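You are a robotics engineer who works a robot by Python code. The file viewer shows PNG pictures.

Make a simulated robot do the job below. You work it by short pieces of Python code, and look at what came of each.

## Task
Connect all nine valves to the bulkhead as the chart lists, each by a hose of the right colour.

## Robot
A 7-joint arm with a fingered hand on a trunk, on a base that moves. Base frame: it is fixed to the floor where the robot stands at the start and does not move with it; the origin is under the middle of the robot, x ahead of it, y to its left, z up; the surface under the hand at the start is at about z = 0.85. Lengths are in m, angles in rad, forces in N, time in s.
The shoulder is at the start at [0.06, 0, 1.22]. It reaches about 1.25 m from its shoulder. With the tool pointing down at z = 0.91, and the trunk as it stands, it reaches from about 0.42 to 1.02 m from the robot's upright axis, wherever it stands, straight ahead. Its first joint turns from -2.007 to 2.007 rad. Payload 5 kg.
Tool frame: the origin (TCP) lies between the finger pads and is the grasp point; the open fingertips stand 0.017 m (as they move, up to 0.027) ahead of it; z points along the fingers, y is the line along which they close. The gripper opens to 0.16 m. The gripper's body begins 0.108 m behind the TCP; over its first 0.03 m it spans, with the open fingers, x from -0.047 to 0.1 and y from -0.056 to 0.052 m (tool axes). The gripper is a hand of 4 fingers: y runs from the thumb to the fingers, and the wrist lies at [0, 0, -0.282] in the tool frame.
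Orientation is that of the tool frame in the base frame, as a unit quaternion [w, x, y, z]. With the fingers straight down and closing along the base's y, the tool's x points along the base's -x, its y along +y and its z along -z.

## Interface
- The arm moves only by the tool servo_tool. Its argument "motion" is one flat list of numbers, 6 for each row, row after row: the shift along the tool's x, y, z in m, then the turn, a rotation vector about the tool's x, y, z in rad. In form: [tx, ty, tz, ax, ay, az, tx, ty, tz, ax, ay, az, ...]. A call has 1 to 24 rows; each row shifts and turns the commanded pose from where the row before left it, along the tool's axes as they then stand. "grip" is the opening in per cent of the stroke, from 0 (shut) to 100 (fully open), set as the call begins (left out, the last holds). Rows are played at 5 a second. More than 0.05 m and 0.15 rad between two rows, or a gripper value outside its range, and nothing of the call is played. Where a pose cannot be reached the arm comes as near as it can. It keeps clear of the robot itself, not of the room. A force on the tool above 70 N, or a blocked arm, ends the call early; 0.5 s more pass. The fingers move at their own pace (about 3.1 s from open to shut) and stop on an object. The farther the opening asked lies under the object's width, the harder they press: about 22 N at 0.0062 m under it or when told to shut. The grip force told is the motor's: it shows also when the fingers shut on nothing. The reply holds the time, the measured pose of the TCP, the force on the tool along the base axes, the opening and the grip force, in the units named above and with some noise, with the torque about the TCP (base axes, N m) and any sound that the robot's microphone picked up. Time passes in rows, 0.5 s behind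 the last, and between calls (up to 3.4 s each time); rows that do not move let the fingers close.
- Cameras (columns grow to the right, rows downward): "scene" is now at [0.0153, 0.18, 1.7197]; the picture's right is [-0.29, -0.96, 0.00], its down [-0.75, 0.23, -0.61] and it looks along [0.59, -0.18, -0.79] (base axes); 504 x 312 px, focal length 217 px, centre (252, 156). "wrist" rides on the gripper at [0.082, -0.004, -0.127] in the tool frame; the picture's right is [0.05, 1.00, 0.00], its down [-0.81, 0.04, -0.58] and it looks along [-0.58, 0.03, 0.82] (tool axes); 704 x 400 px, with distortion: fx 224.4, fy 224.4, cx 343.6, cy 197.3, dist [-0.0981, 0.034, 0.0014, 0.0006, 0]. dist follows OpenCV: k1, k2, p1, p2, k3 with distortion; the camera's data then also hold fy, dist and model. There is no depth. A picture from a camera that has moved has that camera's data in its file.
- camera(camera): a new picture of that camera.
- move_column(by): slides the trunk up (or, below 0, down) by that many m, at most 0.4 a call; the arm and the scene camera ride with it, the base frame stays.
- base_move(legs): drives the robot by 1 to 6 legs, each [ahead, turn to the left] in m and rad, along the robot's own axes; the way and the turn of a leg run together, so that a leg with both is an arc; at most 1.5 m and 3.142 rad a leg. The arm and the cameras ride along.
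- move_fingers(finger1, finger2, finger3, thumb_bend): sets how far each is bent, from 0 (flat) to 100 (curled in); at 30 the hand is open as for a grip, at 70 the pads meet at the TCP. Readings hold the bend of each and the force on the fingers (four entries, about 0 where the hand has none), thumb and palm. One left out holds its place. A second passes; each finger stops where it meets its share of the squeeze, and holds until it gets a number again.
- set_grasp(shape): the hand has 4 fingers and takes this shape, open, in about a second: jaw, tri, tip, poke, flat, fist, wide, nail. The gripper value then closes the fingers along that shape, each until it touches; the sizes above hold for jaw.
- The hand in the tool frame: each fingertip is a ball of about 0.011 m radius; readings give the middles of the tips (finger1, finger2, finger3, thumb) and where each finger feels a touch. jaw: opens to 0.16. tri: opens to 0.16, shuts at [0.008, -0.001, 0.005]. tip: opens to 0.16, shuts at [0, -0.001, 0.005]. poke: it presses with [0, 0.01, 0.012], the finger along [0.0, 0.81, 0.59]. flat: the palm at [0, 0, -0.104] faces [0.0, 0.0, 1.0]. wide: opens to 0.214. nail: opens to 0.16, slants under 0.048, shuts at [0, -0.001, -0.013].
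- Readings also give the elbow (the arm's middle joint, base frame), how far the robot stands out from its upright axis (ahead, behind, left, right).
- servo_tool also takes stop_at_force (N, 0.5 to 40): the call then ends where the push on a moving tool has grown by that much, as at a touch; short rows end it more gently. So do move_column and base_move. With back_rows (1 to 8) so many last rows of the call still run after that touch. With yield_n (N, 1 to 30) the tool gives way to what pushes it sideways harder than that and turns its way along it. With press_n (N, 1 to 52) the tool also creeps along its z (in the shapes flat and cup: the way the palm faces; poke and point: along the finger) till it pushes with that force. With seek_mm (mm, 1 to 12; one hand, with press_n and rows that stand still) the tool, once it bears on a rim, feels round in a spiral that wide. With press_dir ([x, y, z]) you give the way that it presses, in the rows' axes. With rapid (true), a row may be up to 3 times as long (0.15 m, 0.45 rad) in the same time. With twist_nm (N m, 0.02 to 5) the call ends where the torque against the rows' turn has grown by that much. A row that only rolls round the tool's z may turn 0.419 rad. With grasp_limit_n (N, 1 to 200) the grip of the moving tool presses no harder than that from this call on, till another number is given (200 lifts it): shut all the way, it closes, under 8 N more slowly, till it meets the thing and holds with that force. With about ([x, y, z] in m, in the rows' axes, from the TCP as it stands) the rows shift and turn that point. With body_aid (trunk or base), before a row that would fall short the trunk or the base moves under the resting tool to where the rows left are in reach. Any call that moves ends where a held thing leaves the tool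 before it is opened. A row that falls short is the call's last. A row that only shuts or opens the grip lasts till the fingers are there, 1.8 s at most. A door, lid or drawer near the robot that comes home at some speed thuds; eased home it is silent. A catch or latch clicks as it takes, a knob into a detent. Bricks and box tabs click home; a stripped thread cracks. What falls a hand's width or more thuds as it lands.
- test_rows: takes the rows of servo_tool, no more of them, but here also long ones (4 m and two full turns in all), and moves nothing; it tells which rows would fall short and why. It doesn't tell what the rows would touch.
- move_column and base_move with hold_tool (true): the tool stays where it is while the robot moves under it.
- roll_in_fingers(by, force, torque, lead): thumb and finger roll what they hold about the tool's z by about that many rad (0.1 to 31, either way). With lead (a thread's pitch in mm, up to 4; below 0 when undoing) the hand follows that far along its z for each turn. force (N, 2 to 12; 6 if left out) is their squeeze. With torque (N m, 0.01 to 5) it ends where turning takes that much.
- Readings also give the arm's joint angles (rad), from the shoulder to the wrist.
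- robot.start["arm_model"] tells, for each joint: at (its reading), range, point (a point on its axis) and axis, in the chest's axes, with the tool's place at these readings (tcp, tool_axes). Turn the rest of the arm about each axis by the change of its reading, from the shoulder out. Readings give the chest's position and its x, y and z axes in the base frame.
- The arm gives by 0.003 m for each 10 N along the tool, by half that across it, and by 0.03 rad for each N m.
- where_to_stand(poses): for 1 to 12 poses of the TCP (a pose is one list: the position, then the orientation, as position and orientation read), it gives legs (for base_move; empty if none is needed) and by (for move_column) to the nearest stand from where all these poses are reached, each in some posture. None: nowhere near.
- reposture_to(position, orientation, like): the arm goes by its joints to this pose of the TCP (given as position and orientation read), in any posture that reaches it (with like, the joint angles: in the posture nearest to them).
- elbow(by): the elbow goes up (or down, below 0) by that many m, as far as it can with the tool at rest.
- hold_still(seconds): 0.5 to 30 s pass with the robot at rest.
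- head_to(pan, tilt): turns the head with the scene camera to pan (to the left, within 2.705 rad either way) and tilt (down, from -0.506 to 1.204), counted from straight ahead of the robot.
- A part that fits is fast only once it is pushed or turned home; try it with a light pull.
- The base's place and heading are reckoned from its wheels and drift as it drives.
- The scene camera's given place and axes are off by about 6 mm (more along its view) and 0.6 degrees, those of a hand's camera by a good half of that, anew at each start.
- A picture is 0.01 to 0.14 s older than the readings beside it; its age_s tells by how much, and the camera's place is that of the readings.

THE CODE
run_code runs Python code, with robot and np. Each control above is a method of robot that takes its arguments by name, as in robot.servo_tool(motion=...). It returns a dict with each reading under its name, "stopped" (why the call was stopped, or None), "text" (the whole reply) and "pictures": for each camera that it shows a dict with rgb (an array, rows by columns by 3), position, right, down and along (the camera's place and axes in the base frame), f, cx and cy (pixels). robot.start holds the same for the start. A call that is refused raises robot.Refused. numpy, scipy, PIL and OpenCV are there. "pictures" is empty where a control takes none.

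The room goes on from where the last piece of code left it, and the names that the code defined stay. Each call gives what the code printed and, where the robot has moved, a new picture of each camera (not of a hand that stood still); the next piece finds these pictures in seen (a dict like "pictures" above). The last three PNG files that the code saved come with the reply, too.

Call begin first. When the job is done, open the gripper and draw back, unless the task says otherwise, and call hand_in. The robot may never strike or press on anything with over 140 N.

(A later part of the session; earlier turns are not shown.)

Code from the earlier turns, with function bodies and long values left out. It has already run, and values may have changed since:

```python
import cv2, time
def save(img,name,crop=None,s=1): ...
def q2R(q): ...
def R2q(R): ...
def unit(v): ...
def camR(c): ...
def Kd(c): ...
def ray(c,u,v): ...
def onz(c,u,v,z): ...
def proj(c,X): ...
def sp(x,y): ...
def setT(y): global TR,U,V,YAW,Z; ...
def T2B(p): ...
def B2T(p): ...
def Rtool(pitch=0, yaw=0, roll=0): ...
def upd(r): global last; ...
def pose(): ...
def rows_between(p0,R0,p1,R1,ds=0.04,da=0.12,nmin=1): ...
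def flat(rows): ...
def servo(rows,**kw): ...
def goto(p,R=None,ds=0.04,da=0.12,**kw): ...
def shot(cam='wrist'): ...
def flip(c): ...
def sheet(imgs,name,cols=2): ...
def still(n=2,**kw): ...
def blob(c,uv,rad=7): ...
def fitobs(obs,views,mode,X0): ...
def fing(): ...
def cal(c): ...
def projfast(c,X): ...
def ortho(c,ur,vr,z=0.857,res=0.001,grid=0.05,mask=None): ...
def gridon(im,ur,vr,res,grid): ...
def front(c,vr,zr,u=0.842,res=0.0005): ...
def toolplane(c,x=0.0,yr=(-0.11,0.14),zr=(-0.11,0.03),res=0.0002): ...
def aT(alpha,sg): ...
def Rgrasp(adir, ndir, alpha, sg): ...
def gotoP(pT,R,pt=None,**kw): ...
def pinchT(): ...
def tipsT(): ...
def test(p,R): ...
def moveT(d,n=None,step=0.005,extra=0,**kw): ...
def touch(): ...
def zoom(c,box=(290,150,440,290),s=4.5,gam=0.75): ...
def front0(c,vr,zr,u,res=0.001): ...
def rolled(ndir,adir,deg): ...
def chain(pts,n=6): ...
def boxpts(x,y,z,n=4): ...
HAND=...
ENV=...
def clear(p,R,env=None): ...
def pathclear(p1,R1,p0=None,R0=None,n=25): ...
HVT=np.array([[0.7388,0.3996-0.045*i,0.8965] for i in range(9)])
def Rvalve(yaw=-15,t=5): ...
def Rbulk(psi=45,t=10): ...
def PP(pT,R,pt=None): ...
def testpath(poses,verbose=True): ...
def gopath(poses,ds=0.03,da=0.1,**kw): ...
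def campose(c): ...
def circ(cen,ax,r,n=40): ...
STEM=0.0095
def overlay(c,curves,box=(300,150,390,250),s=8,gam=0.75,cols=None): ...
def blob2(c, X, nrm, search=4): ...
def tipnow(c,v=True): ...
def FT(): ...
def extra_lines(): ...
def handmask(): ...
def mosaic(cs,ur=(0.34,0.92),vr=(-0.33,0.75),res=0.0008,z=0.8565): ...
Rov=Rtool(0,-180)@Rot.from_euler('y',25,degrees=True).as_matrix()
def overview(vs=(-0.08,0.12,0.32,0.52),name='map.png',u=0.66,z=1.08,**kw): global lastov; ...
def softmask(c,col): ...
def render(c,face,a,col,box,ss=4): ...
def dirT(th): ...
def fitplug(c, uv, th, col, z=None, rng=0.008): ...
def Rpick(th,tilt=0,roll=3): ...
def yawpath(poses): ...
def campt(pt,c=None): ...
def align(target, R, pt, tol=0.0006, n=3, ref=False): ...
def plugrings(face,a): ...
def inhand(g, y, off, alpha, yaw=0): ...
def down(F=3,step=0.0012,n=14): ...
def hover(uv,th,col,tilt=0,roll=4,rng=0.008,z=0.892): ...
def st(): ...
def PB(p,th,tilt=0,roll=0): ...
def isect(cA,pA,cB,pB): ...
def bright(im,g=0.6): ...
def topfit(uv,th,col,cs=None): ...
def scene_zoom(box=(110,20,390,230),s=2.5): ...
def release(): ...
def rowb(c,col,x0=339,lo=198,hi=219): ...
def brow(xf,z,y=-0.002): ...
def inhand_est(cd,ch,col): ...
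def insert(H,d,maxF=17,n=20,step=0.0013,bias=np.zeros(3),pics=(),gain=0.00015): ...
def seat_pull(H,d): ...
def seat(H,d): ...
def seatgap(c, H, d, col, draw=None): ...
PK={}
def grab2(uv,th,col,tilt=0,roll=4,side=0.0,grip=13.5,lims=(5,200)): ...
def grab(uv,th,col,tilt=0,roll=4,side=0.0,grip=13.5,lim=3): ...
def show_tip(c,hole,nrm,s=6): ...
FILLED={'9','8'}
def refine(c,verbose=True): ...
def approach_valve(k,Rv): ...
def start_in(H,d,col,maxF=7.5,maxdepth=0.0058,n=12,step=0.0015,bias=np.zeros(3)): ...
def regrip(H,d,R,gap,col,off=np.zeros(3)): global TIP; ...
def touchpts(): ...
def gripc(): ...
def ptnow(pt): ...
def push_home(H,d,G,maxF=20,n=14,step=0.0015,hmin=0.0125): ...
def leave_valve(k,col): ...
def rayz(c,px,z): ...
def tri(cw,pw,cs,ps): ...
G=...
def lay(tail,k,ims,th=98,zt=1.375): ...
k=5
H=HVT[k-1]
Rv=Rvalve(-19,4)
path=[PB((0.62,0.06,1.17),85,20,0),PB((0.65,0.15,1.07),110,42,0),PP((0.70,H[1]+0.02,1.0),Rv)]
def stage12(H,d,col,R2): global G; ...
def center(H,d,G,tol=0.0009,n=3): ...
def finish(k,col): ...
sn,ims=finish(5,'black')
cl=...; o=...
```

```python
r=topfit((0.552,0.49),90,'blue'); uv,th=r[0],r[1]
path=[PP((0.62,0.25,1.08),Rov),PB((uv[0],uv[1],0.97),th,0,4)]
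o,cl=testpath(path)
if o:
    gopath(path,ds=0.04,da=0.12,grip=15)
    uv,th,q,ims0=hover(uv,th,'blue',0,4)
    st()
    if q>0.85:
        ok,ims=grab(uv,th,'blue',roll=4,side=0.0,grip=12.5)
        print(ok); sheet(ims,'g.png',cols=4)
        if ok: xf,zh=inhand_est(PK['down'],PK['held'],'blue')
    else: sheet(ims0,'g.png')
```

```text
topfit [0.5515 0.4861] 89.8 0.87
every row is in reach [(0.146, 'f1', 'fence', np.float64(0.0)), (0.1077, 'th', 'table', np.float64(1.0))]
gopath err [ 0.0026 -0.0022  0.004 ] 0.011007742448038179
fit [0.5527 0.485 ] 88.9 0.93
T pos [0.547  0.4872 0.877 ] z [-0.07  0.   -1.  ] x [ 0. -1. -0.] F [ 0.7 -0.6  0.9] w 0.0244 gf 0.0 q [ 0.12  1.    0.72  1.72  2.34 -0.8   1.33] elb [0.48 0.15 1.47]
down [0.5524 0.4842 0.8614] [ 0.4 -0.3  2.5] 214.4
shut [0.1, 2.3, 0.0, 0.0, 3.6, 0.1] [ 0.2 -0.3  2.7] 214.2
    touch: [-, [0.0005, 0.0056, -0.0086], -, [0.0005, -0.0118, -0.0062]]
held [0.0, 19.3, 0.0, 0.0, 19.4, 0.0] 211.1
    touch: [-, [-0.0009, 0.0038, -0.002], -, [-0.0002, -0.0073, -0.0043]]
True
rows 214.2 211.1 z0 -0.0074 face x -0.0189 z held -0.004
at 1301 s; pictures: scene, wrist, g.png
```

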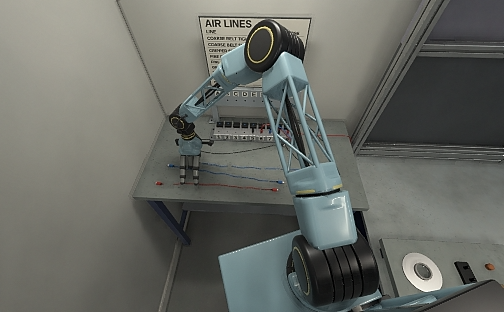

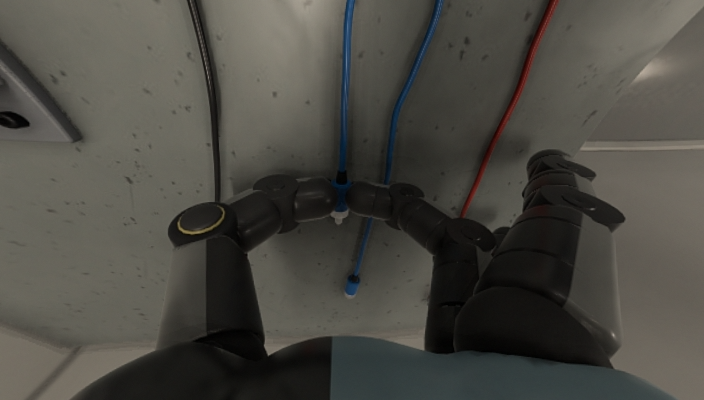

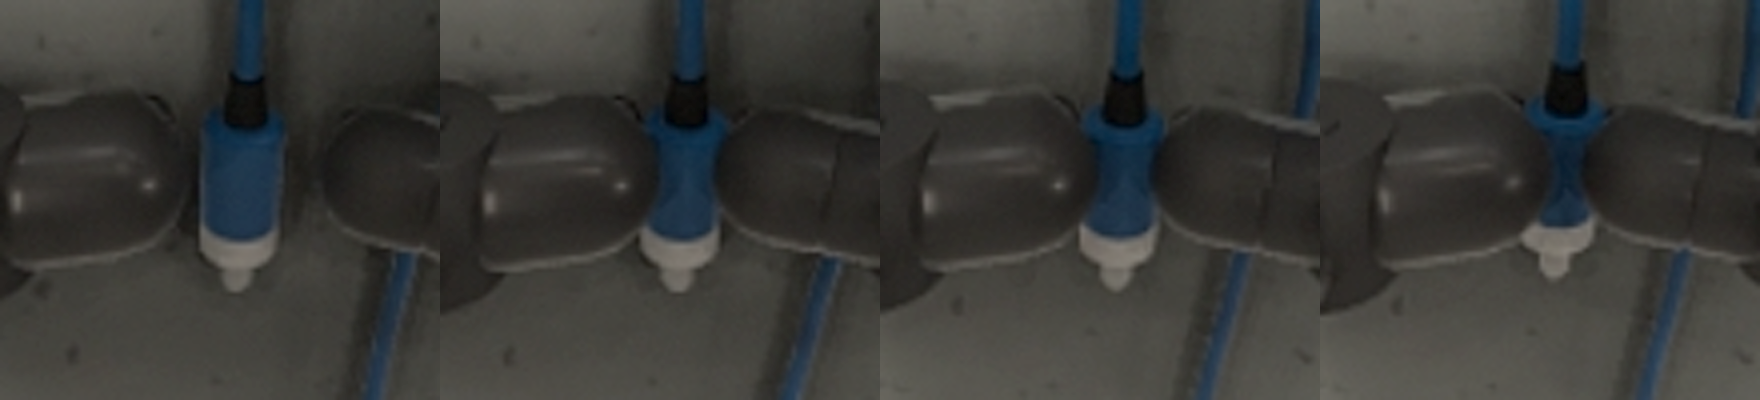

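```python
TIP=np.array([xf-STEM,-0.002,zh]); aP=np.array([-1.,0,0]); k=4; H=HVT[k-1]
path=[PB((0.552,0.50,0.92),90,0,4),PB((0.555,0.55,0.95),90,0,4),PB((0.555,0.44,1.11),90,0,0),PB((0.55,0.26,1.27),85,0,0),PB((0.54,0.13,1.35),80,0,0),PB((0.53,0.09,1.42),78,0,0)]
o,cl=testpath(path); ims=[]
if o:
    gopath(path[:2],ds=0.012); gopath(path[2:4],ds=0.022); gopath(path[4:],ds=0.01); st(); print(extra_lines())
    ims.append(scene_zoom((230,110,370,220),4.5))
    print(lay((0.42,-0.085),4,ims,th=72)); st()
    sheet(ims,'g.png',cols=3)
```

```text
every row is in reach [(0.0157, 'th', 'table', np.float64(0.0)), (0.0577, 'th', 'table', np.float64(0.0)), (0.0877, 'th', 'table', np.float64(0.0)), (0.2163, 'th', 'plate', np.float64(0.0)), (0.2302, 'th', 'chart', np.float64(0.0)), (0.241, 'th', 'chart', np.float64(0.0))]
T pos [0.5277 0.0918 1.4072] z [-0.01 -0.   -1.  ] x [-0.21 -0.98  0.  ] F [ 0.3 -0.2  0.3] w 0.1274 gf 19.7 q [ 1.58  0.58  1.94  1.79  2.61 -1.59  0.98] elb [ 0.18 -0.21  1.65]
[]
every row is in reach [(0.2515, 'th', 'chart', np.float64(0.0))]
every row is in reach [(0.3506, 'th', 'chart', np.float64(0.96)), (0.3127, 'th', 'chart', np.float64(1.0)), (0.2714, 'th', 'chart', np.float64(1.0)), (0.2381, 'th', 'chart', np.float64(1.0))]
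True
T pos [0.543  0.089  1.2728] z [ 0.03  0.08 -1.  ] x [-0.27 -0.96 -0.09] F [ 0.9 -0.1 -0.7] w 0.1274 gf 20.7 q [ 1.46  0.93  1.92  2.02  2.31 -1.47  1.3 ] elb [ 0.27 -0.31  1.53]
at 1332 s; pictures: scene, wrist, g.png
```

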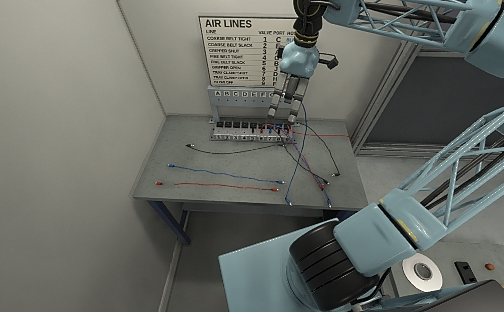

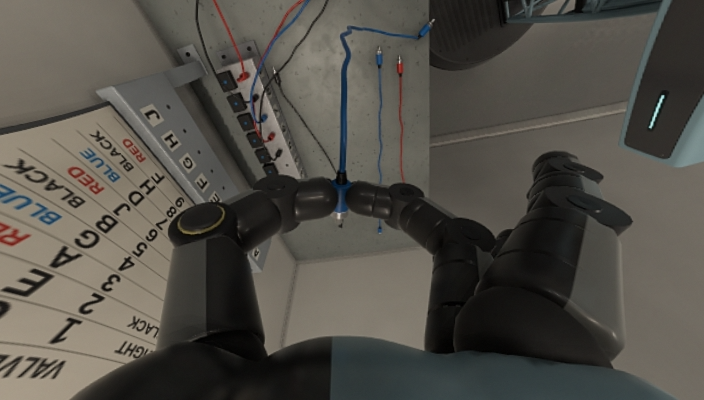

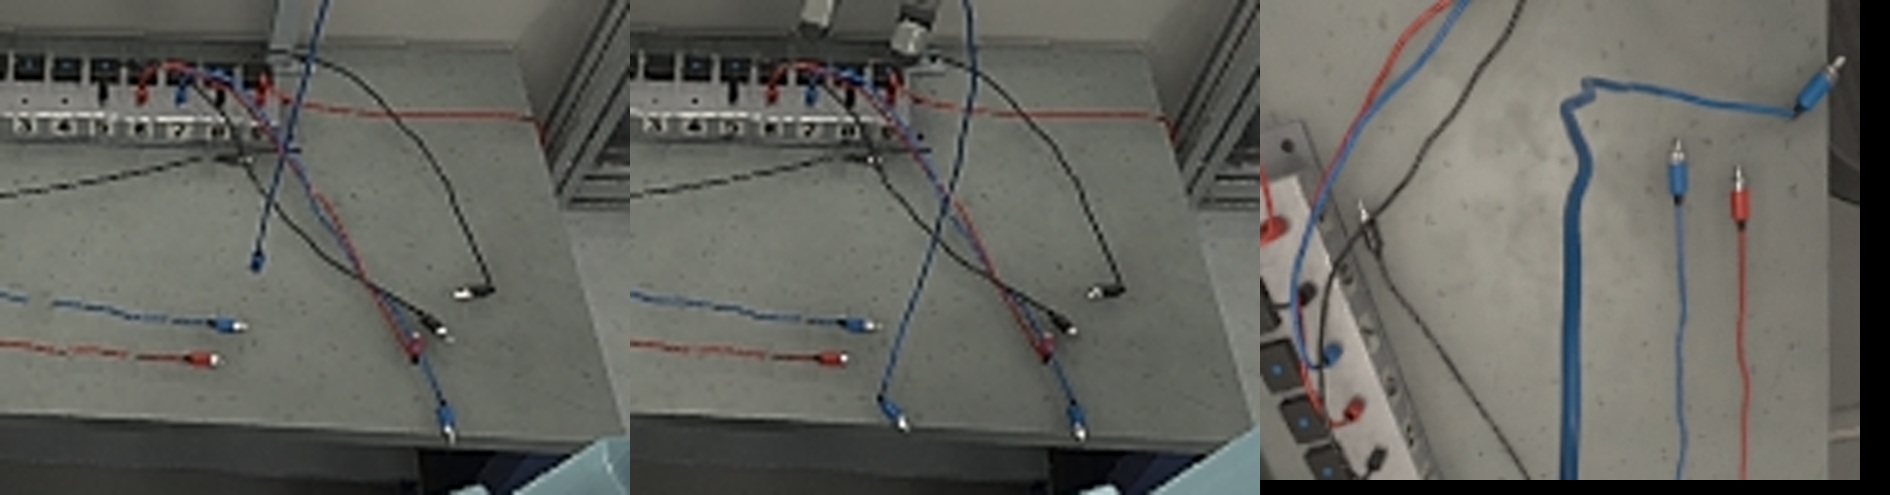

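```python
def lay2(tail,k,ims,Smax=0.40):
    H=HVT[k-1]; d=unit(np.array([H[0]-tail[0],H[1]-tail[1]])); th=max(np.degrees(np.arctan2(d[1],d[0])),55)+8
    P=np.array(tail)-0.057*B2T(Rpick(th,0,0)[:,0])[:2]
    path=[PB((*P,1.41),th,0,0)]
    if not testpath(path)[0]: return False
    gopath(path,ds=0.008,da=0.05); upd(robot.hold_still(seconds=4))
    path=[PB((*P,1.378),th,0,0)]
    for S,L,tl in ((0.13,0.522,0),(0.21,0.518,0),(0.29,0.513,5),(0.35,0.508,12),(Smax,0.50,20)):
        path.append(PB((*(np.array(tail)+d*S),0.857+np.sqrt(L*L-S*S)),th+tl,tl,0))
    o,cl=testpath(path)
    if not o or cl[0]<0.02: return False
    gopath(path[:1],ds=0.005); gopath(path[1:4],ds=0.012)
    ims.append(scene_zoom((230,110,370,220),4.5))
    gopath(path[4:],ds=0.012,da=0.06)
    ims.append(scene_zoom((230,110,370,220),4.5))
    return True
ims=[]
path=[PB((0.50,0.08,1.35),72,0,0),PB((0.47,0.07,1.42),70,0,0)]
if testpath(path)[0]:
    gopath(path,ds=0.008); ims.append(scene_zoom((230,110,370,220),4.5))
    print(lay2((0.425,-0.085),4,ims)); st()
sheet(ims,'g.png',cols=3)
```

```text
every row is in reach [(0.239, 'th', 'chart', np.float64(0.0)), (0.2831, 'th', 'chart', np.float64(0.0))]
every row is in reach [(0.3122, 'th', 'chart', np.float64(0.0))]
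every row is in reach [(0.3402, 'palm', 'chart', np.float64(1.0)), (0.2764, 'th', 'chart', np.float64(1.0)), (0.2217, 'th', 'chart', np.float64(1.0)), (0.1673, 'th', 'chart', np.float64(1.0)), (0.1257, 'th', 'chart', np.float64(1.0)), (0.09, 'th', 'chart', np.float64(1.0))]
True
T pos [0.6922 0.2184 1.1448] z [ 0.04  0.34 -0.94] x [-0.12 -0.93 -0.35] F [-0.6  0.1 -0.7] w 0.1275 gf 20.5 q [ 1.11  1.19  1.64  1.82  2.1  -1.21  1.17] elb [ 0.42 -0.26  1.41]
at 1356 s; pictures: scene, wrist, g.png
```

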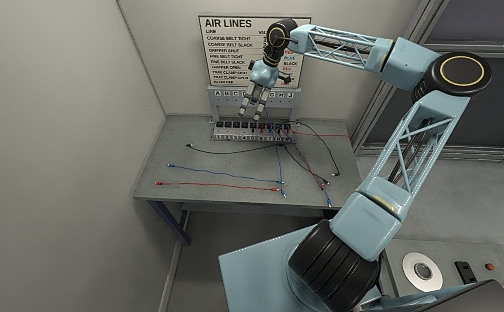

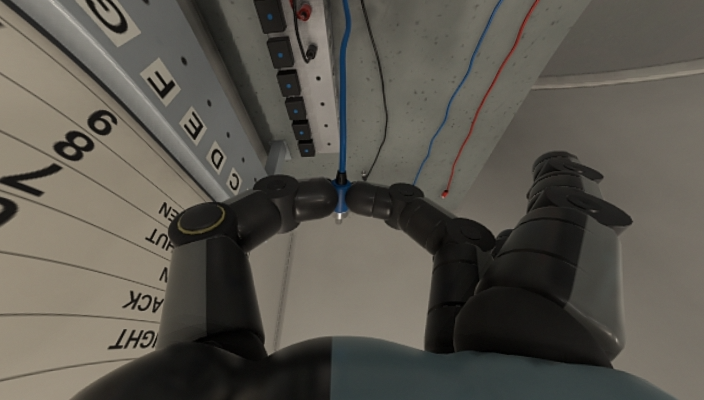

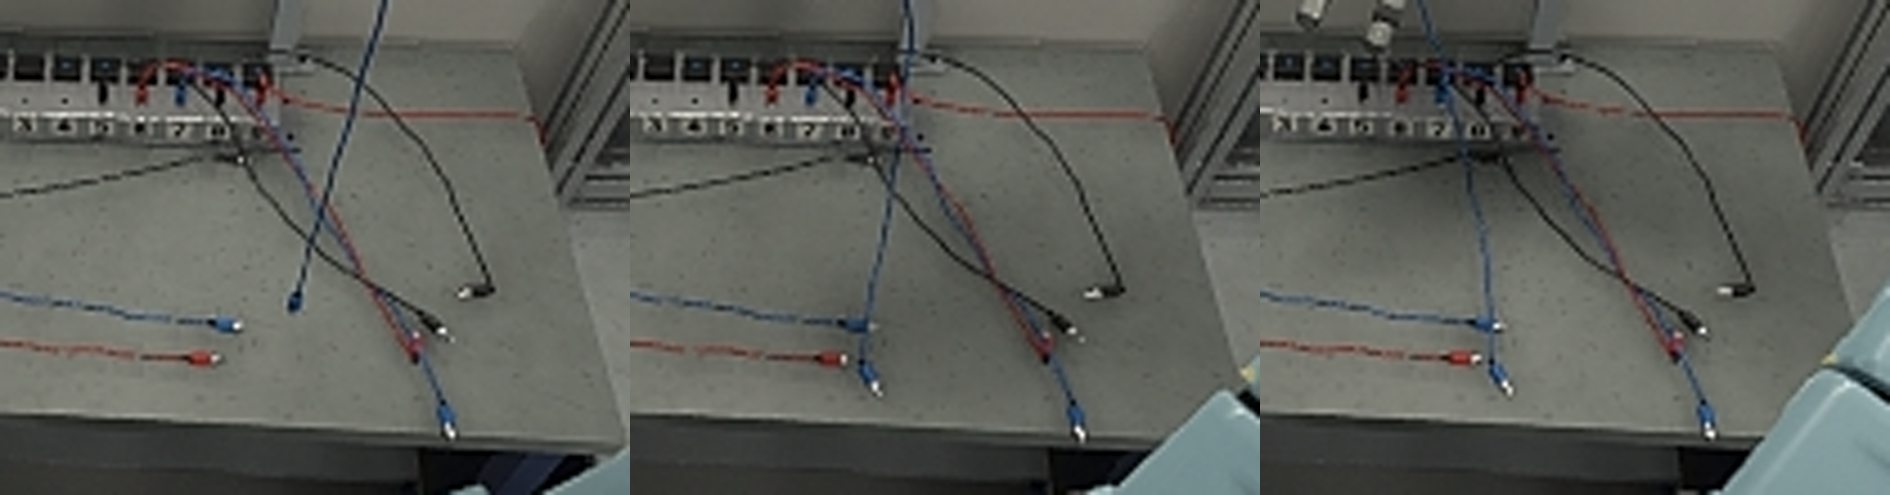

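```python
def lay2(tail,k,ims,Smax=0.40,dth=-8):
    H=HVT[k-1]; d=unit(np.array([H[0]-tail[0],H[1]-tail[1]])); th=np.degrees(np.arctan2(d[1],d[0]))+dth
    P=np.array(tail)-0.057*B2T(Rpick(th,0,0)[:,0])[:2]
    path=[PB((*P,1.41),th,0,0)]
    if not testpath(path)[0]: return False
    gopath(path,ds=0.008,da=0.05); upd(robot.hold_still(seconds=4))
    path=[PB((*P,1.378),th,0,0)]
    for S,L,tl in ((0.13,0.522,10),(0.21,0.518,20),(0.29,0.513,28),(0.35,0.508,30),(Smax,0.50,25)):
        path.append(PB((*(np.array(tail)+d*S),0.857+np.sqrt(L*L-S*S)),th,tl,0))
    o,cl=testpath(path)
    if not o or cl[0]<0.02: return False
    gopath(path[:1],ds=0.005); gopath(path[1:3],ds=0.012)
    ims.append(scene_zoom((230,110,370,220),4.5))
    gopath(path[3:],ds=0.012,da=0.06)
    ims.append(scene_zoom((230,110,370,220),4.5))
    return True
ims=[]
path=[PB((0.60,0.16,1.28),70,10,0),PB((0.50,0.10,1.37),55,0,0),PB((0.47,0.08,1.42),45,0,0)]
if testpath(path)[0]:
    gopath(path,ds=0.012,da=0.05); ims.append(scene_zoom((230,110,370,220),4.5))
    print(lay2((0.425,-0.08),4,ims)); st()
sheet(ims,'g.png',cols=3)
```

```text
every row is in reach [(0.0886, 'th', 'chart', np.float64(0.0)), (0.1864, 'th', 'chart', np.float64(0.0)), (0.2879, 'palm', 'chart', np.float64(0.0))]
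every row is in reach [(0.3229, 'palm', 'chart', np.float64(0.12))]
every row is in reach [(0.3258, 'palm', 'chart', np.float64(1.0)), (0.2886, 'palm', 'chart', np.float64(1.0)), (0.2477, 'palm', 'chart', np.float64(1.0)), (0.1981, 'th', 'chart', np.float64(1.0)), (0.1587, 'th', 'chart', np.float64(1.0)), (0.1225, 'th', 'chart', np.float64(1.0))]
True
T pos [0.6983 0.2208 1.146 ] z [ 0.33  0.27 -0.91] x [-0.7  -0.58 -0.42] F [ 0.6  0.1 -0.5] w 0.1275 gf 21.1 q [ 1.15  1.    1.55  2.    1.87 -0.94  2.1 ] elb [ 0.38 -0.25  1.49]
at 1386 s; pictures: scene, wrist, g.png
```

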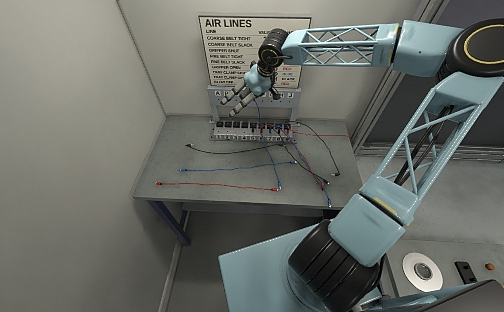

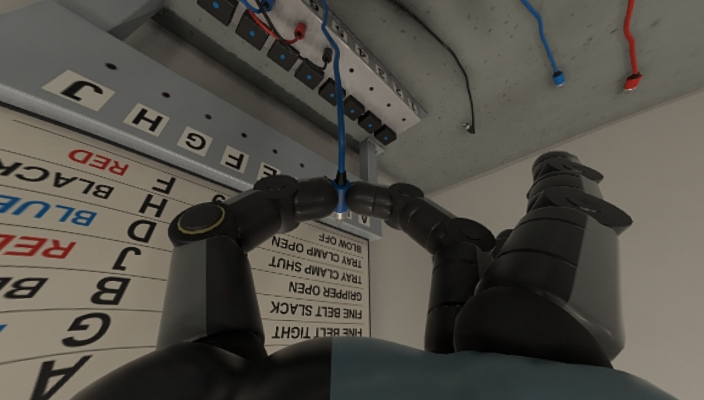

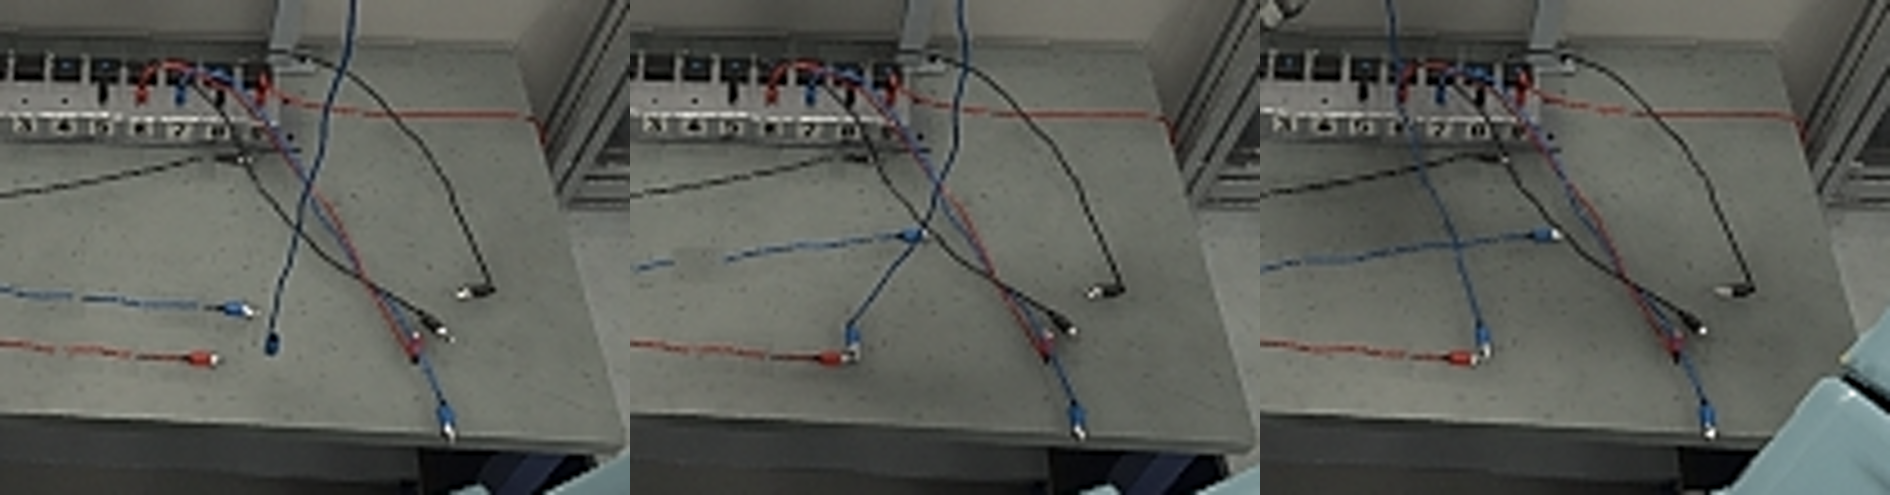

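```python
Rv=Rvalve(-19,4)
path=[PB((0.68,0.23,1.07),75,10,0),PB((0.68,0.25,1.04),120,-35,0),PP((0.70,H[1]+0.02,1.0),Rv)]
o,cl=testpath(path)
if o and cl[0]>0.01:
    gopath(path,ds=0.015,da=0.08); st(); print(extra_lines())
    ims=[scene_zoom((200,100,350,230),4)]
    c=shot(); print('rowb',rowb(c,'blue'))
    c=approach_valve(k,Rv)
    if c is not None: sheet(show_tip(c,H,Z)+ims,'g.png',cols=3)
```

```text
every row is in reach [(0.089, 'th', 'plate', np.float64(1.0)), (0.0863, 'th', 'plate', np.float64(0.29)), (0.0921, 'th', 'manif', np.float64(1.0))]
T pos [0.7019 0.2811 0.9992] z [ 0.94 -0.33 -0.08] x [ 0.07 -0.02  1.  ] F [ 0.1 -1.4 -0.1] w 0.1275 gf 21.5 q [ 0.03  1.04  0.48  2.1   0.88 -1.78  1.27] elb [0.48 0.18 1.44]
[]
rowb 211.33483671923926
every row is in reach [(0.0513, 'f3', 'manif', np.float64(1.0)), (0.0237, 'f3', 'manif', np.float64(1.0)), (0.0221, 'f3', 'manif', np.float64(0.96))]
[-0.1  0.7 -0.4] []
[-0.001  -0.0001 -0.0004] [ 0.3 -0.4  0.6]
refine 1CDEFGHJ res 0.16 d [-0.0003 -0.0009  0.0006] [ 0.002   0.0012 -0.0018]
[0.001  0.0001 0.0044]
at 1400 s; pictures: scene, wrist, g.png
```

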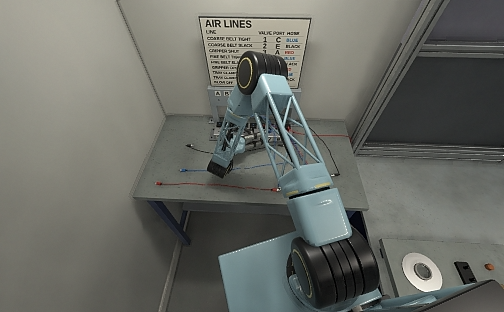

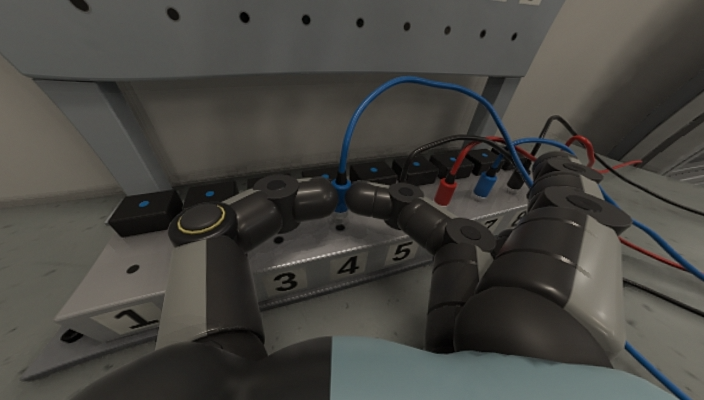

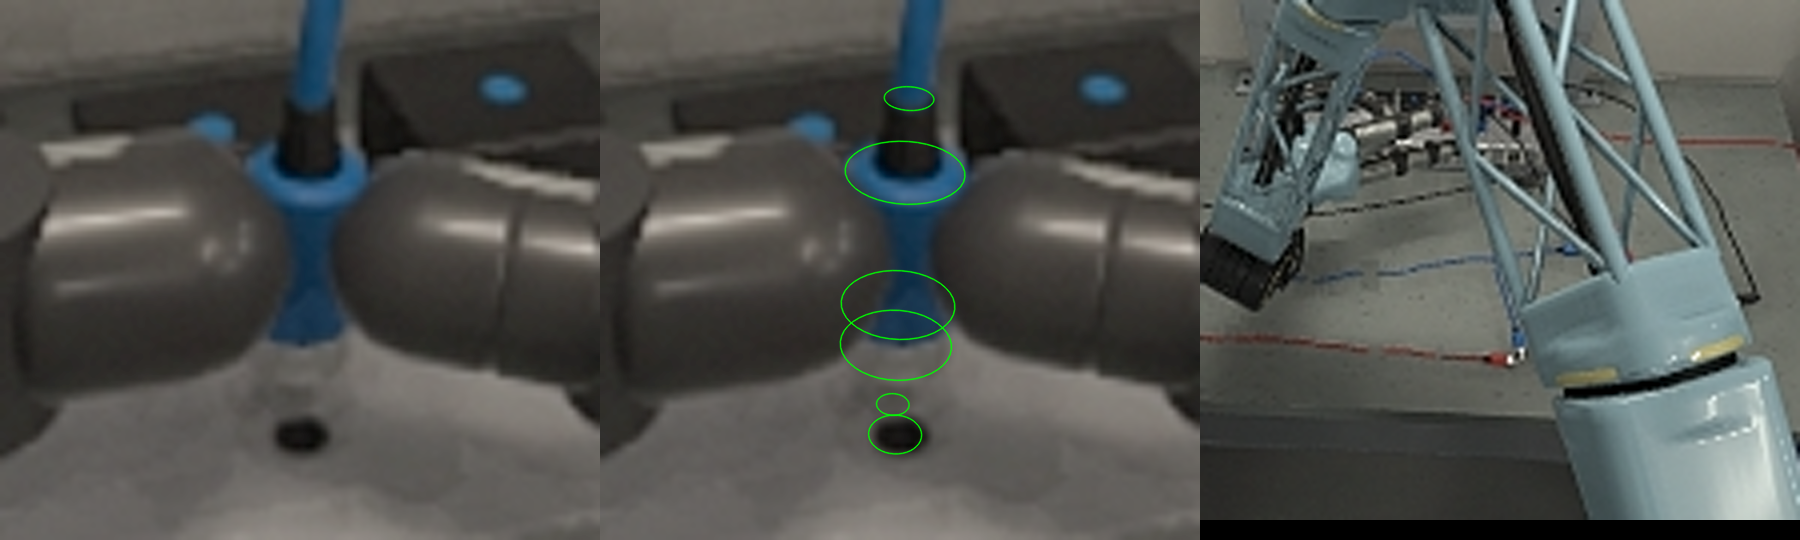

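```python
moveT((-0.0007,0,-0.0008),n=1,extra=2)
ok,ims=stage12(H,(0,0,-1),'blue',Rvalve(-22,6))
sheet(ims,'g.png',cols=4)
```

```text
0 [ 0.3 -0.2  2.6] [ 0.1  0.2 -0.1] -0.0 []
1 [-0.7  0.1  0.8] [0.1 0.2 0.1] 0.0 []
2 [-0.4  0.3 -0.9] [ 0.4 -0.2 -0.4] 0.0 []
3 [ 0.5 -0.6 -2. ] [ 0.4 -2.   2.6] -0.3 []
4 [ 0.8 -0.6 -3.4] [ 0.2 -1.9  4.3] -0.4 []
5 [ 0.8 -0.8 -4. ] [-0.5 -1.8  5.1] -0.4 []
6 [ 0.9 -0.9 -4.8] [ 0.1 -0.9  8.2] -0.4 []
open [-0.2 -0.   1.4] []
gap 0.007601807230424588
at [0.0006 0.0011 0.0024] [ 0.2  0.4 -0.1] []
[0.1, 4.8, 0.0, 0.0, 5.0, 0.0] [-1.2  1.   0.7]
    touch: [-, [0.0002, 0.0028, -0.0072], -, [0.0002, -0.0085, -0.0097]]
TIP [-0.0256 -0.0041 -0.0086]
G [ 0.0002 -0.0029 -0.0084] over axis [ 2.2 -2.3 22.7]
at 1414 s; pictures: scene, wrist, g.png
```

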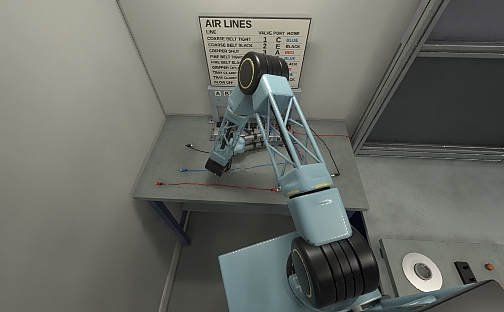

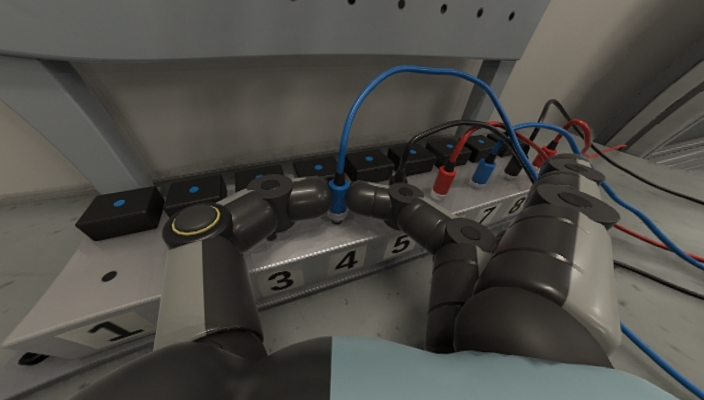

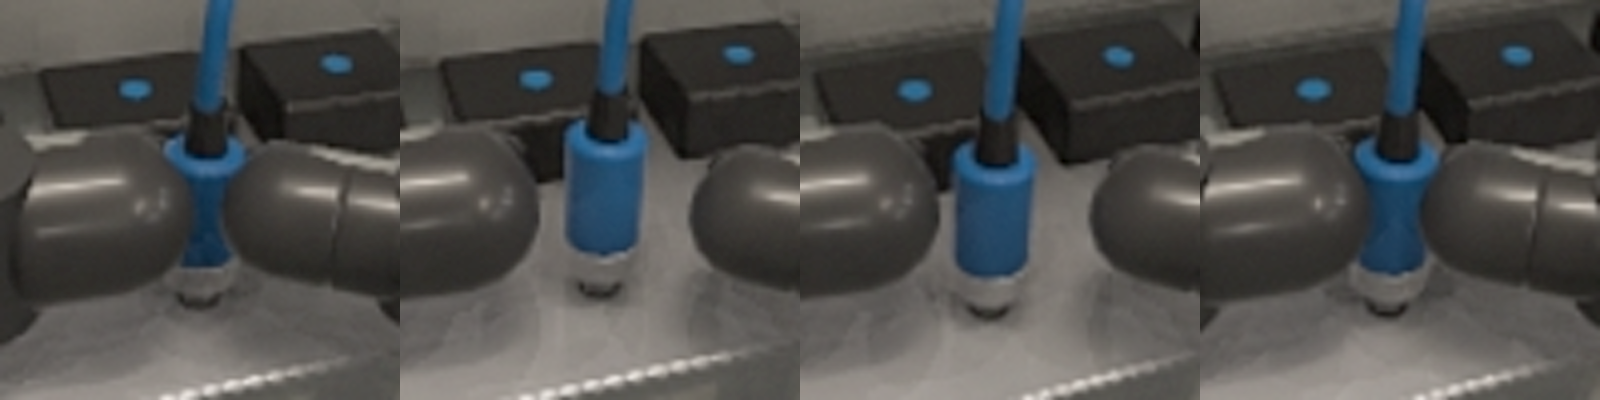

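```python
center(H,(0,0,-1),G)
still(5,grip=14); c=shot(); g=seatgap(c,H,(0,0,-1),'blue'); print('gap',g)
ims=[overlay(c,[],(290,145,390,245),5)]
ims+=regrip(H,(0,0,-1),Rvalve(-22,6),g-0.001,'blue',off=np.array([0.0012,0.0005,0.001]))
G=gripc(); print('G',G,'over axis',((ptnow(G)-H)*1000).round(1))
sheet(ims,'g.png',cols=3)
```

```text
center [ 2.2 -2.3 22.7] [-0.4 -0.5  0.5]
center [ 1.  -0.9 23.1] [-0.4 -0.8  0.4]
gap 0.007773423807566503
at [-0.0021  0.0001  0.0013] [-0.3 -0.   0.1] []
[0.0, 17.6, 0.0, 0.0, 18.5, 0.0] [-0.   0.7  0.3]
    touch: [-, [-0.0001, 0.0049, -0.0115], -, [-0.0004, -0.0069, -0.0134]]
TIP [-0.0275 -0.0018 -0.0104]
G [-0.0003 -0.001  -0.0124] over axis [ 0.6 -1.1 24.6]
at 1422 s; pictures: scene, wrist, g.png
```

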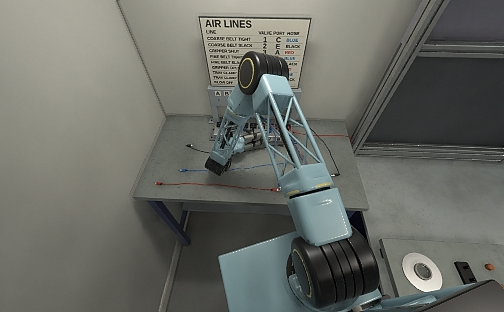

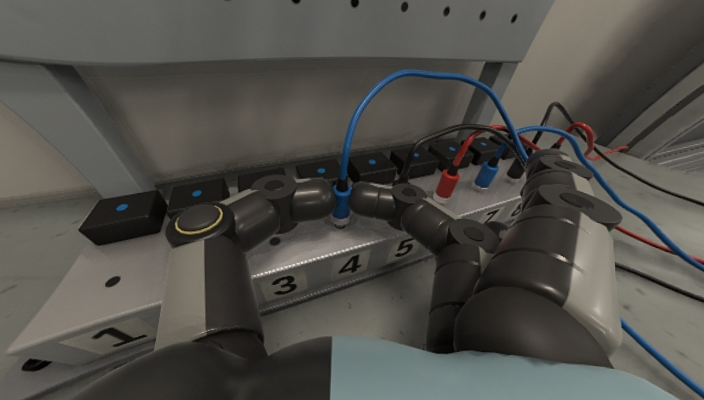

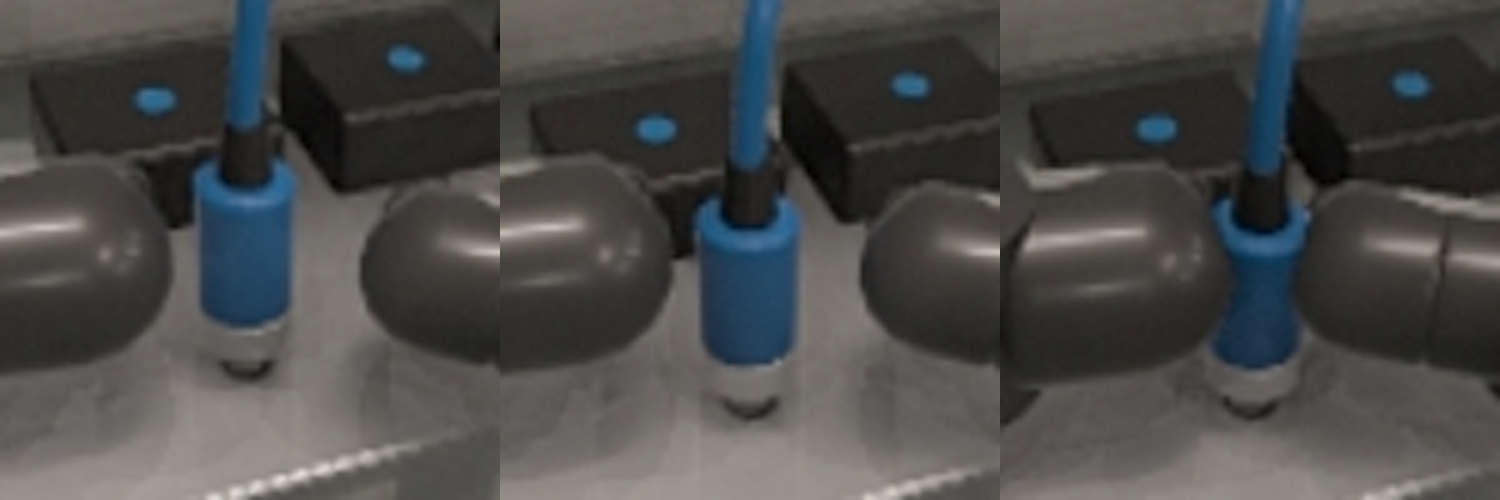

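```python
sn,ims=finish(4,'blue')
sheet(ims,'g.png',cols=3)
if sn:
    moveT((-0.04,0.04,0.10),step=0.025)
    o,cl=testpath([PP((0.66,0.50,1.10),Rov)])
    if o: overview(vs=(0.50,0.22,-0.05),z=1.10)
```

```text
center [ 0.6 -1.1 24.6] [ 0.2 -0.4  0.6]
0 [ 0.  -0.5 24.5] [-0.  -0.9  3.4] [0.0, 17.8, 0.1, 17.6, 0.0] []
1 [-0.5  0.1 24. ] [ 0.5 -1.3  6.4] [0.0, 17.9, 0.1, 17.3, 0.0] []
2 [ 0.  -0.3 23.3] [ 0.2 -0.9  9.2] [0.1, 17.9, 0.1, 17.5, 0.1] []
3 [ 0.3 -0.2 22.4] [-0.5 -1.  10.7] [0.0, 17.9, 0.0, 17.5, 0.1] []
4 [ 0.9  0.3 19.3] [-0.6 -0.7  8.5] [0.1, 18.0, 0.0, 17.5, 0.0] ['heard: snap']
5 [-0.5 -0.2 19.7] [-0.1 -1.6  8.8] [0.1, 18.1, 0.1, 17.2, 0.0] []
6 [ 0.2  0.  18.4] [-0.4 -1.3 10.6] [0.0, 18.3, 0.0, 17.4, 0.0] []
7 [ 0.2  0.3 18. ] [-1.3 -2.  15.2] [0.1, 19.5, 0.1, 16.9, 0.1] []
True
open [-0.6 -0.5  2.6] []
gap 0.0022084228543718075 [ 0.2 -0.2 -0.2] []
[ 0.6  0.3 -0.5] []
every row is in reach [(0.1388, 'th', 'manif', np.float64(0.0))]
gopath err [0.0007 0.0017 0.0036] 0.002266174487394458
gopath err [-0.0019 -0.0025 -0.0032] 0.005686044599810623
at 1444 s; pictures: scene, wrist, g.png, map.png
```

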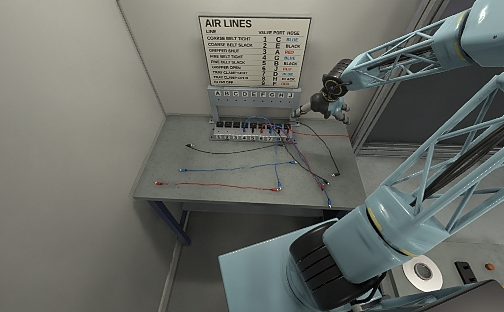

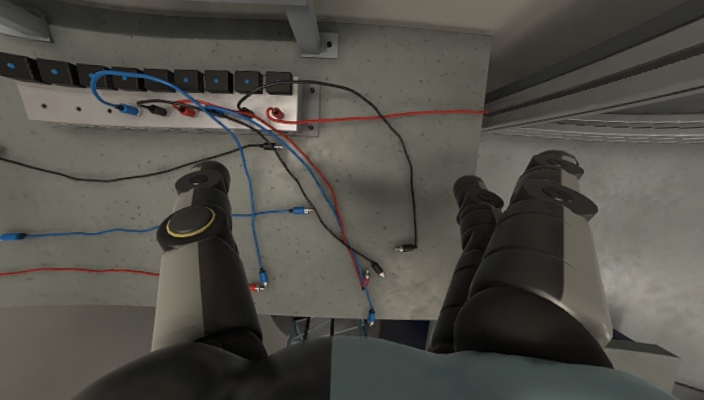

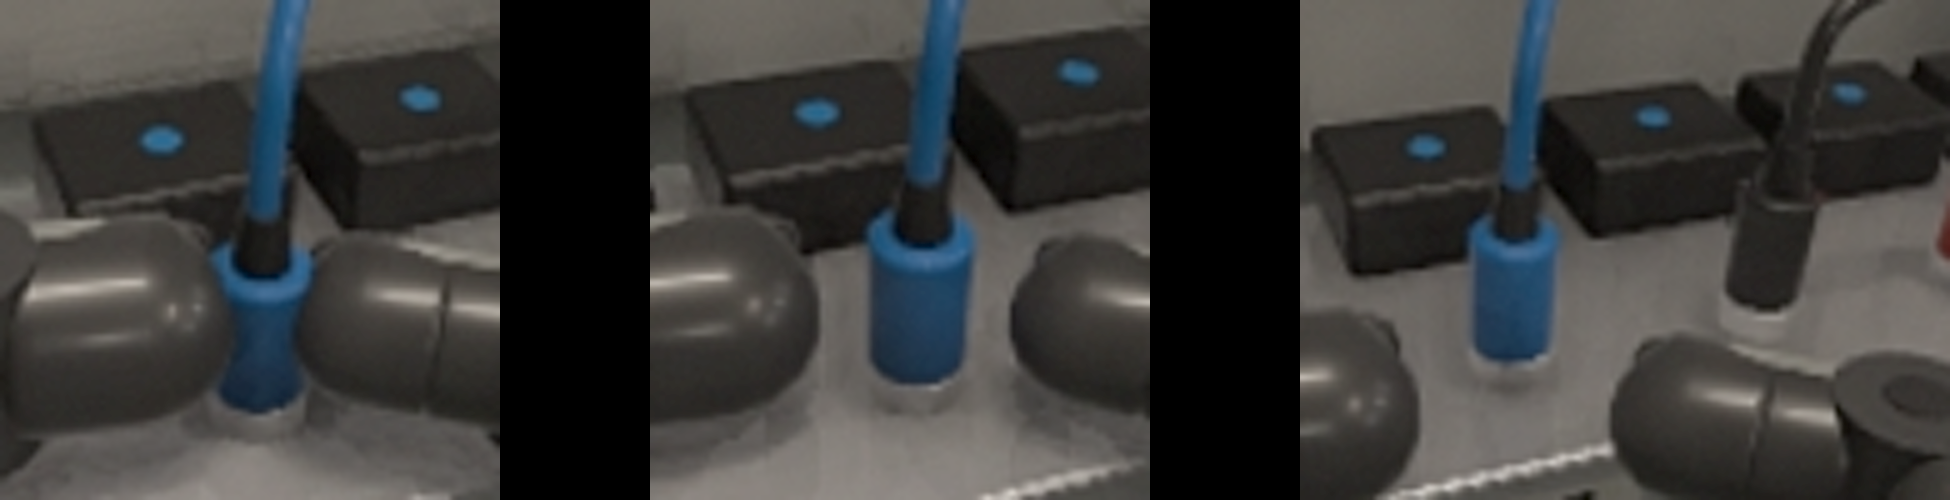

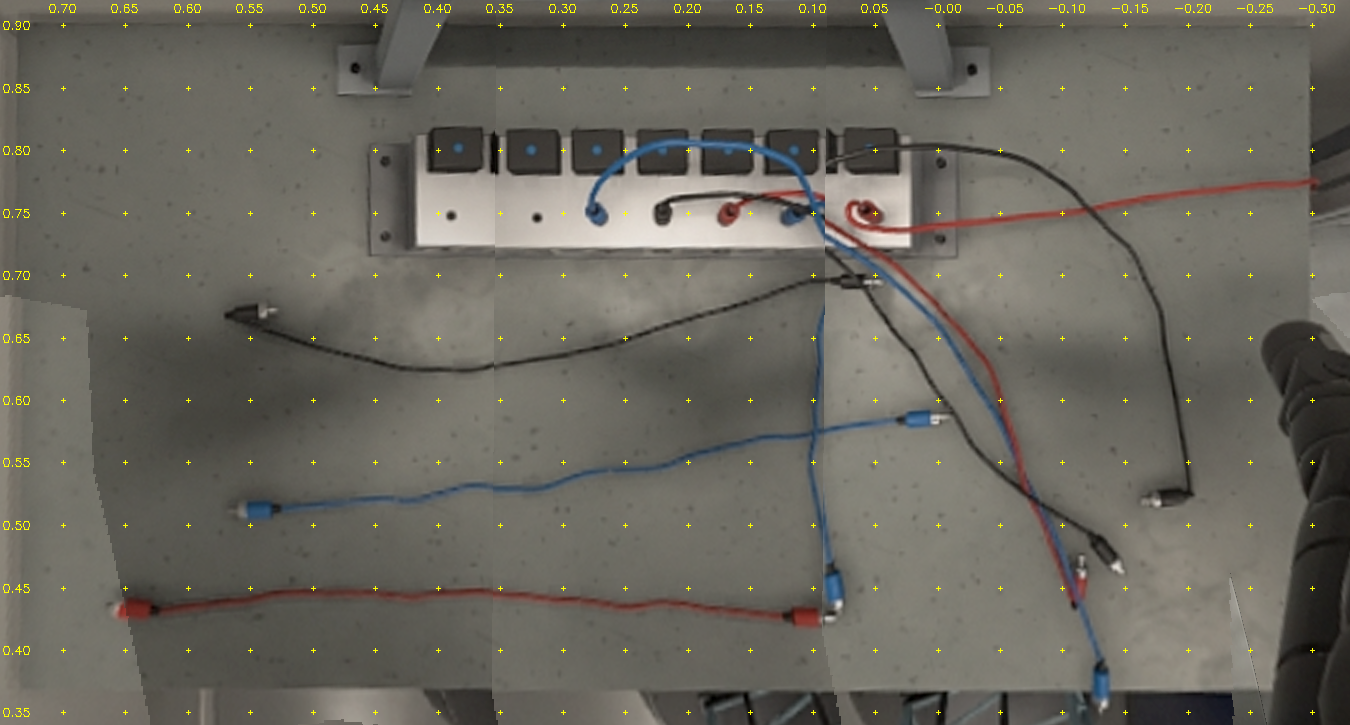

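```python
print({h:np.round(A,3).tolist() for h,A in HAND.items() if h in('wrist',)}); print(ENV)
r=topfit((0.434,0.64),90,'red'); uv,th=r[0],r[1]
for tl in (0,5,10): print(tl,clear(*PB((uv[0],uv[1],0.87),th,tl,4))[:6])
path=[PP((0.60,0.25,1.12),Rov),PB((0.47,0.50,1.05),th,10,4),PB((uv[0],uv[1]-0.02,0.95),th,10,4)]
o,cl=testpath(path)
if o:
    gopath(path,ds=0.035,da=0.12,grip=15); st()
```

```text
{'wrist': [[0.0, 0.0, -0.2, 0.045], [0.0, 0.0, -0.216, 0.048], [0.0, 0.0, -0.233, 0.051], [0.0, 0.0, -0.249, 0.054], [0.0, 0.0, -0.266, 0.057], [0.0, 0.0, -0.282, 0.06]]}
{'table': ((0.365, 0.92), (-0.295, 0.735), (0.7, 0.85)), 'manif': ((0.717, 0.82), (0.013, 0.425), (0.85, 0.8965)), 'base': ((0.711, 0.83), (-0.016, 0.455), (0.85, 0.857)), 'sol': ((0.771, 0.802), (0.02, 0.42), (0.89, 0.913)), 'plate': ((0.842, 0.872), (-0.007, 0.445), (0.983, 1.087)), 'legL': ((0.842, 0.872), (0.415, 0.445), (0.85, 0.99)), 'legR': ((0.842, 0.872), (-0.007, 0.023), (0.85, 0.99)), 'chart': ((0.86, 0.875), (0.01, 0.43), (1.087, 1.45)), 'back': ((0.905, 1.2), (-0.4, 1), (0, 3)), 'left': ((-1, 1.2), (0.735, 1), (0, 3)), 'fence': ((0.75, 1.0), (-2, -0.345), (0, 3))}
topfit [0.4319 0.6383] 84.0 0.81
0 [(0.0077, 'th', 'table'), (0.0096, 'f2', 'table'), (0.0385, 'wrist', 'left'), (0.0426, 'palm', 'left'), (0.0445, 'f3', 'left'), (0.0512, 'f3', 'table')]
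5 [(0.0077, 'th', 'table'), (0.0096, 'f2', 'table'), (0.0449, 'f3', 'left'), (0.0507, 'palm', 'left'), (0.0531, 'f3', 'table'), (0.0536, 'f1', 'table')]
10 [(0.0077, 'th', 'table'), (0.0096, 'f2', 'table'), (0.0455, 'f3', 'left'), (0.0518, 'f1', 'table'), (0.0549, 'f3', 'table'), (0.0591, 'palm', 'left')]
every row is in reach [(0.1593, 'cam', 'chart', np.float64(0.0)), (0.1837, 'f3', 'left', np.float64(1.0)), (0.0655, 'f3', 'left', np.float64(1.0))]
T pos [0.4283 0.6228 0.9364] z [-0.05  0.18 -0.98] x [-0.12 -0.98 -0.17] F [ 0.1 -0.2  0.3] w 0.0236 gf 0.0 q [-0.09  0.88  0.73  1.78  2.42 -0.63  1.63] elb [0.41 0.22 1.51]
at 1451 s; pictures: scene, wrist
```

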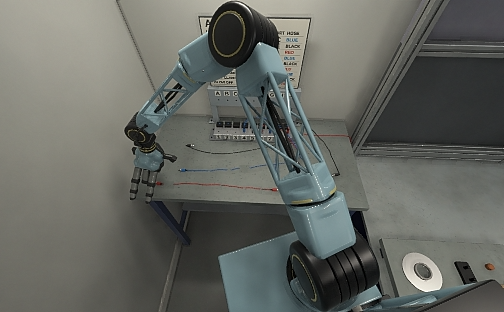

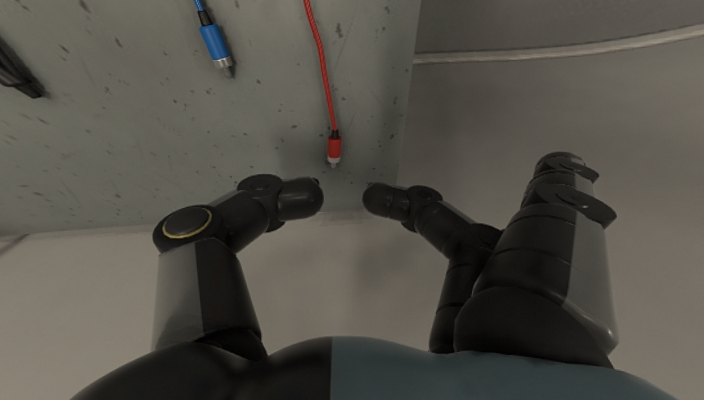

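```python
uv,th,q,ims0=hover(uv,88,'red',1,4)
st()
if q>0.85:
    ok,ims=grab(uv,th,'red',tilt=1,roll=4,side=0.0,grip=13)
    print(ok); sheet(ims,'g.png',cols=4)
    if ok: xf,zh=inhand_est(PK['down'],PK['held'],'red')
else: sheet(ims0,'g.png')
```

```text
fit [0.4341 0.6357] 85.3 0.93
T pos [0.4308 0.6374 0.8791] z [-0.08  0.02 -1.  ] x [-0.03 -1.   -0.01] F [0.2 0.5 0.1] w 0.0236 gf 0.0 q [-0.18  1.03  0.7   1.6   2.41 -0.82  1.54] elb [0.43 0.27 1.45]
down [0.4345 0.6349 0.8623] [ 0.2 -0.7  3.1] 213.8
shut [0.0, 2.8, 0.0, 0.0, 5.2, 0.1] [ 0.4 -0.2  2.9] 214.5
    touch: [-, [0.0005, 0.0045, -0.0099], -, [0.0001, -0.0125, -0.0064]]
held [0.0, 18.3, 0.0, 0.1, 17.8, 0.0] 213.5
    touch: [-, [-0.0002, 0.0048, -0.0105], -, [-0.0007, -0.007, -0.0093]]
True
rows 214.5 213.5 z0 -0.0065 face x -0.0198 z held -0.0054
at 1466 s; pictures: scene, wrist, g.png
```

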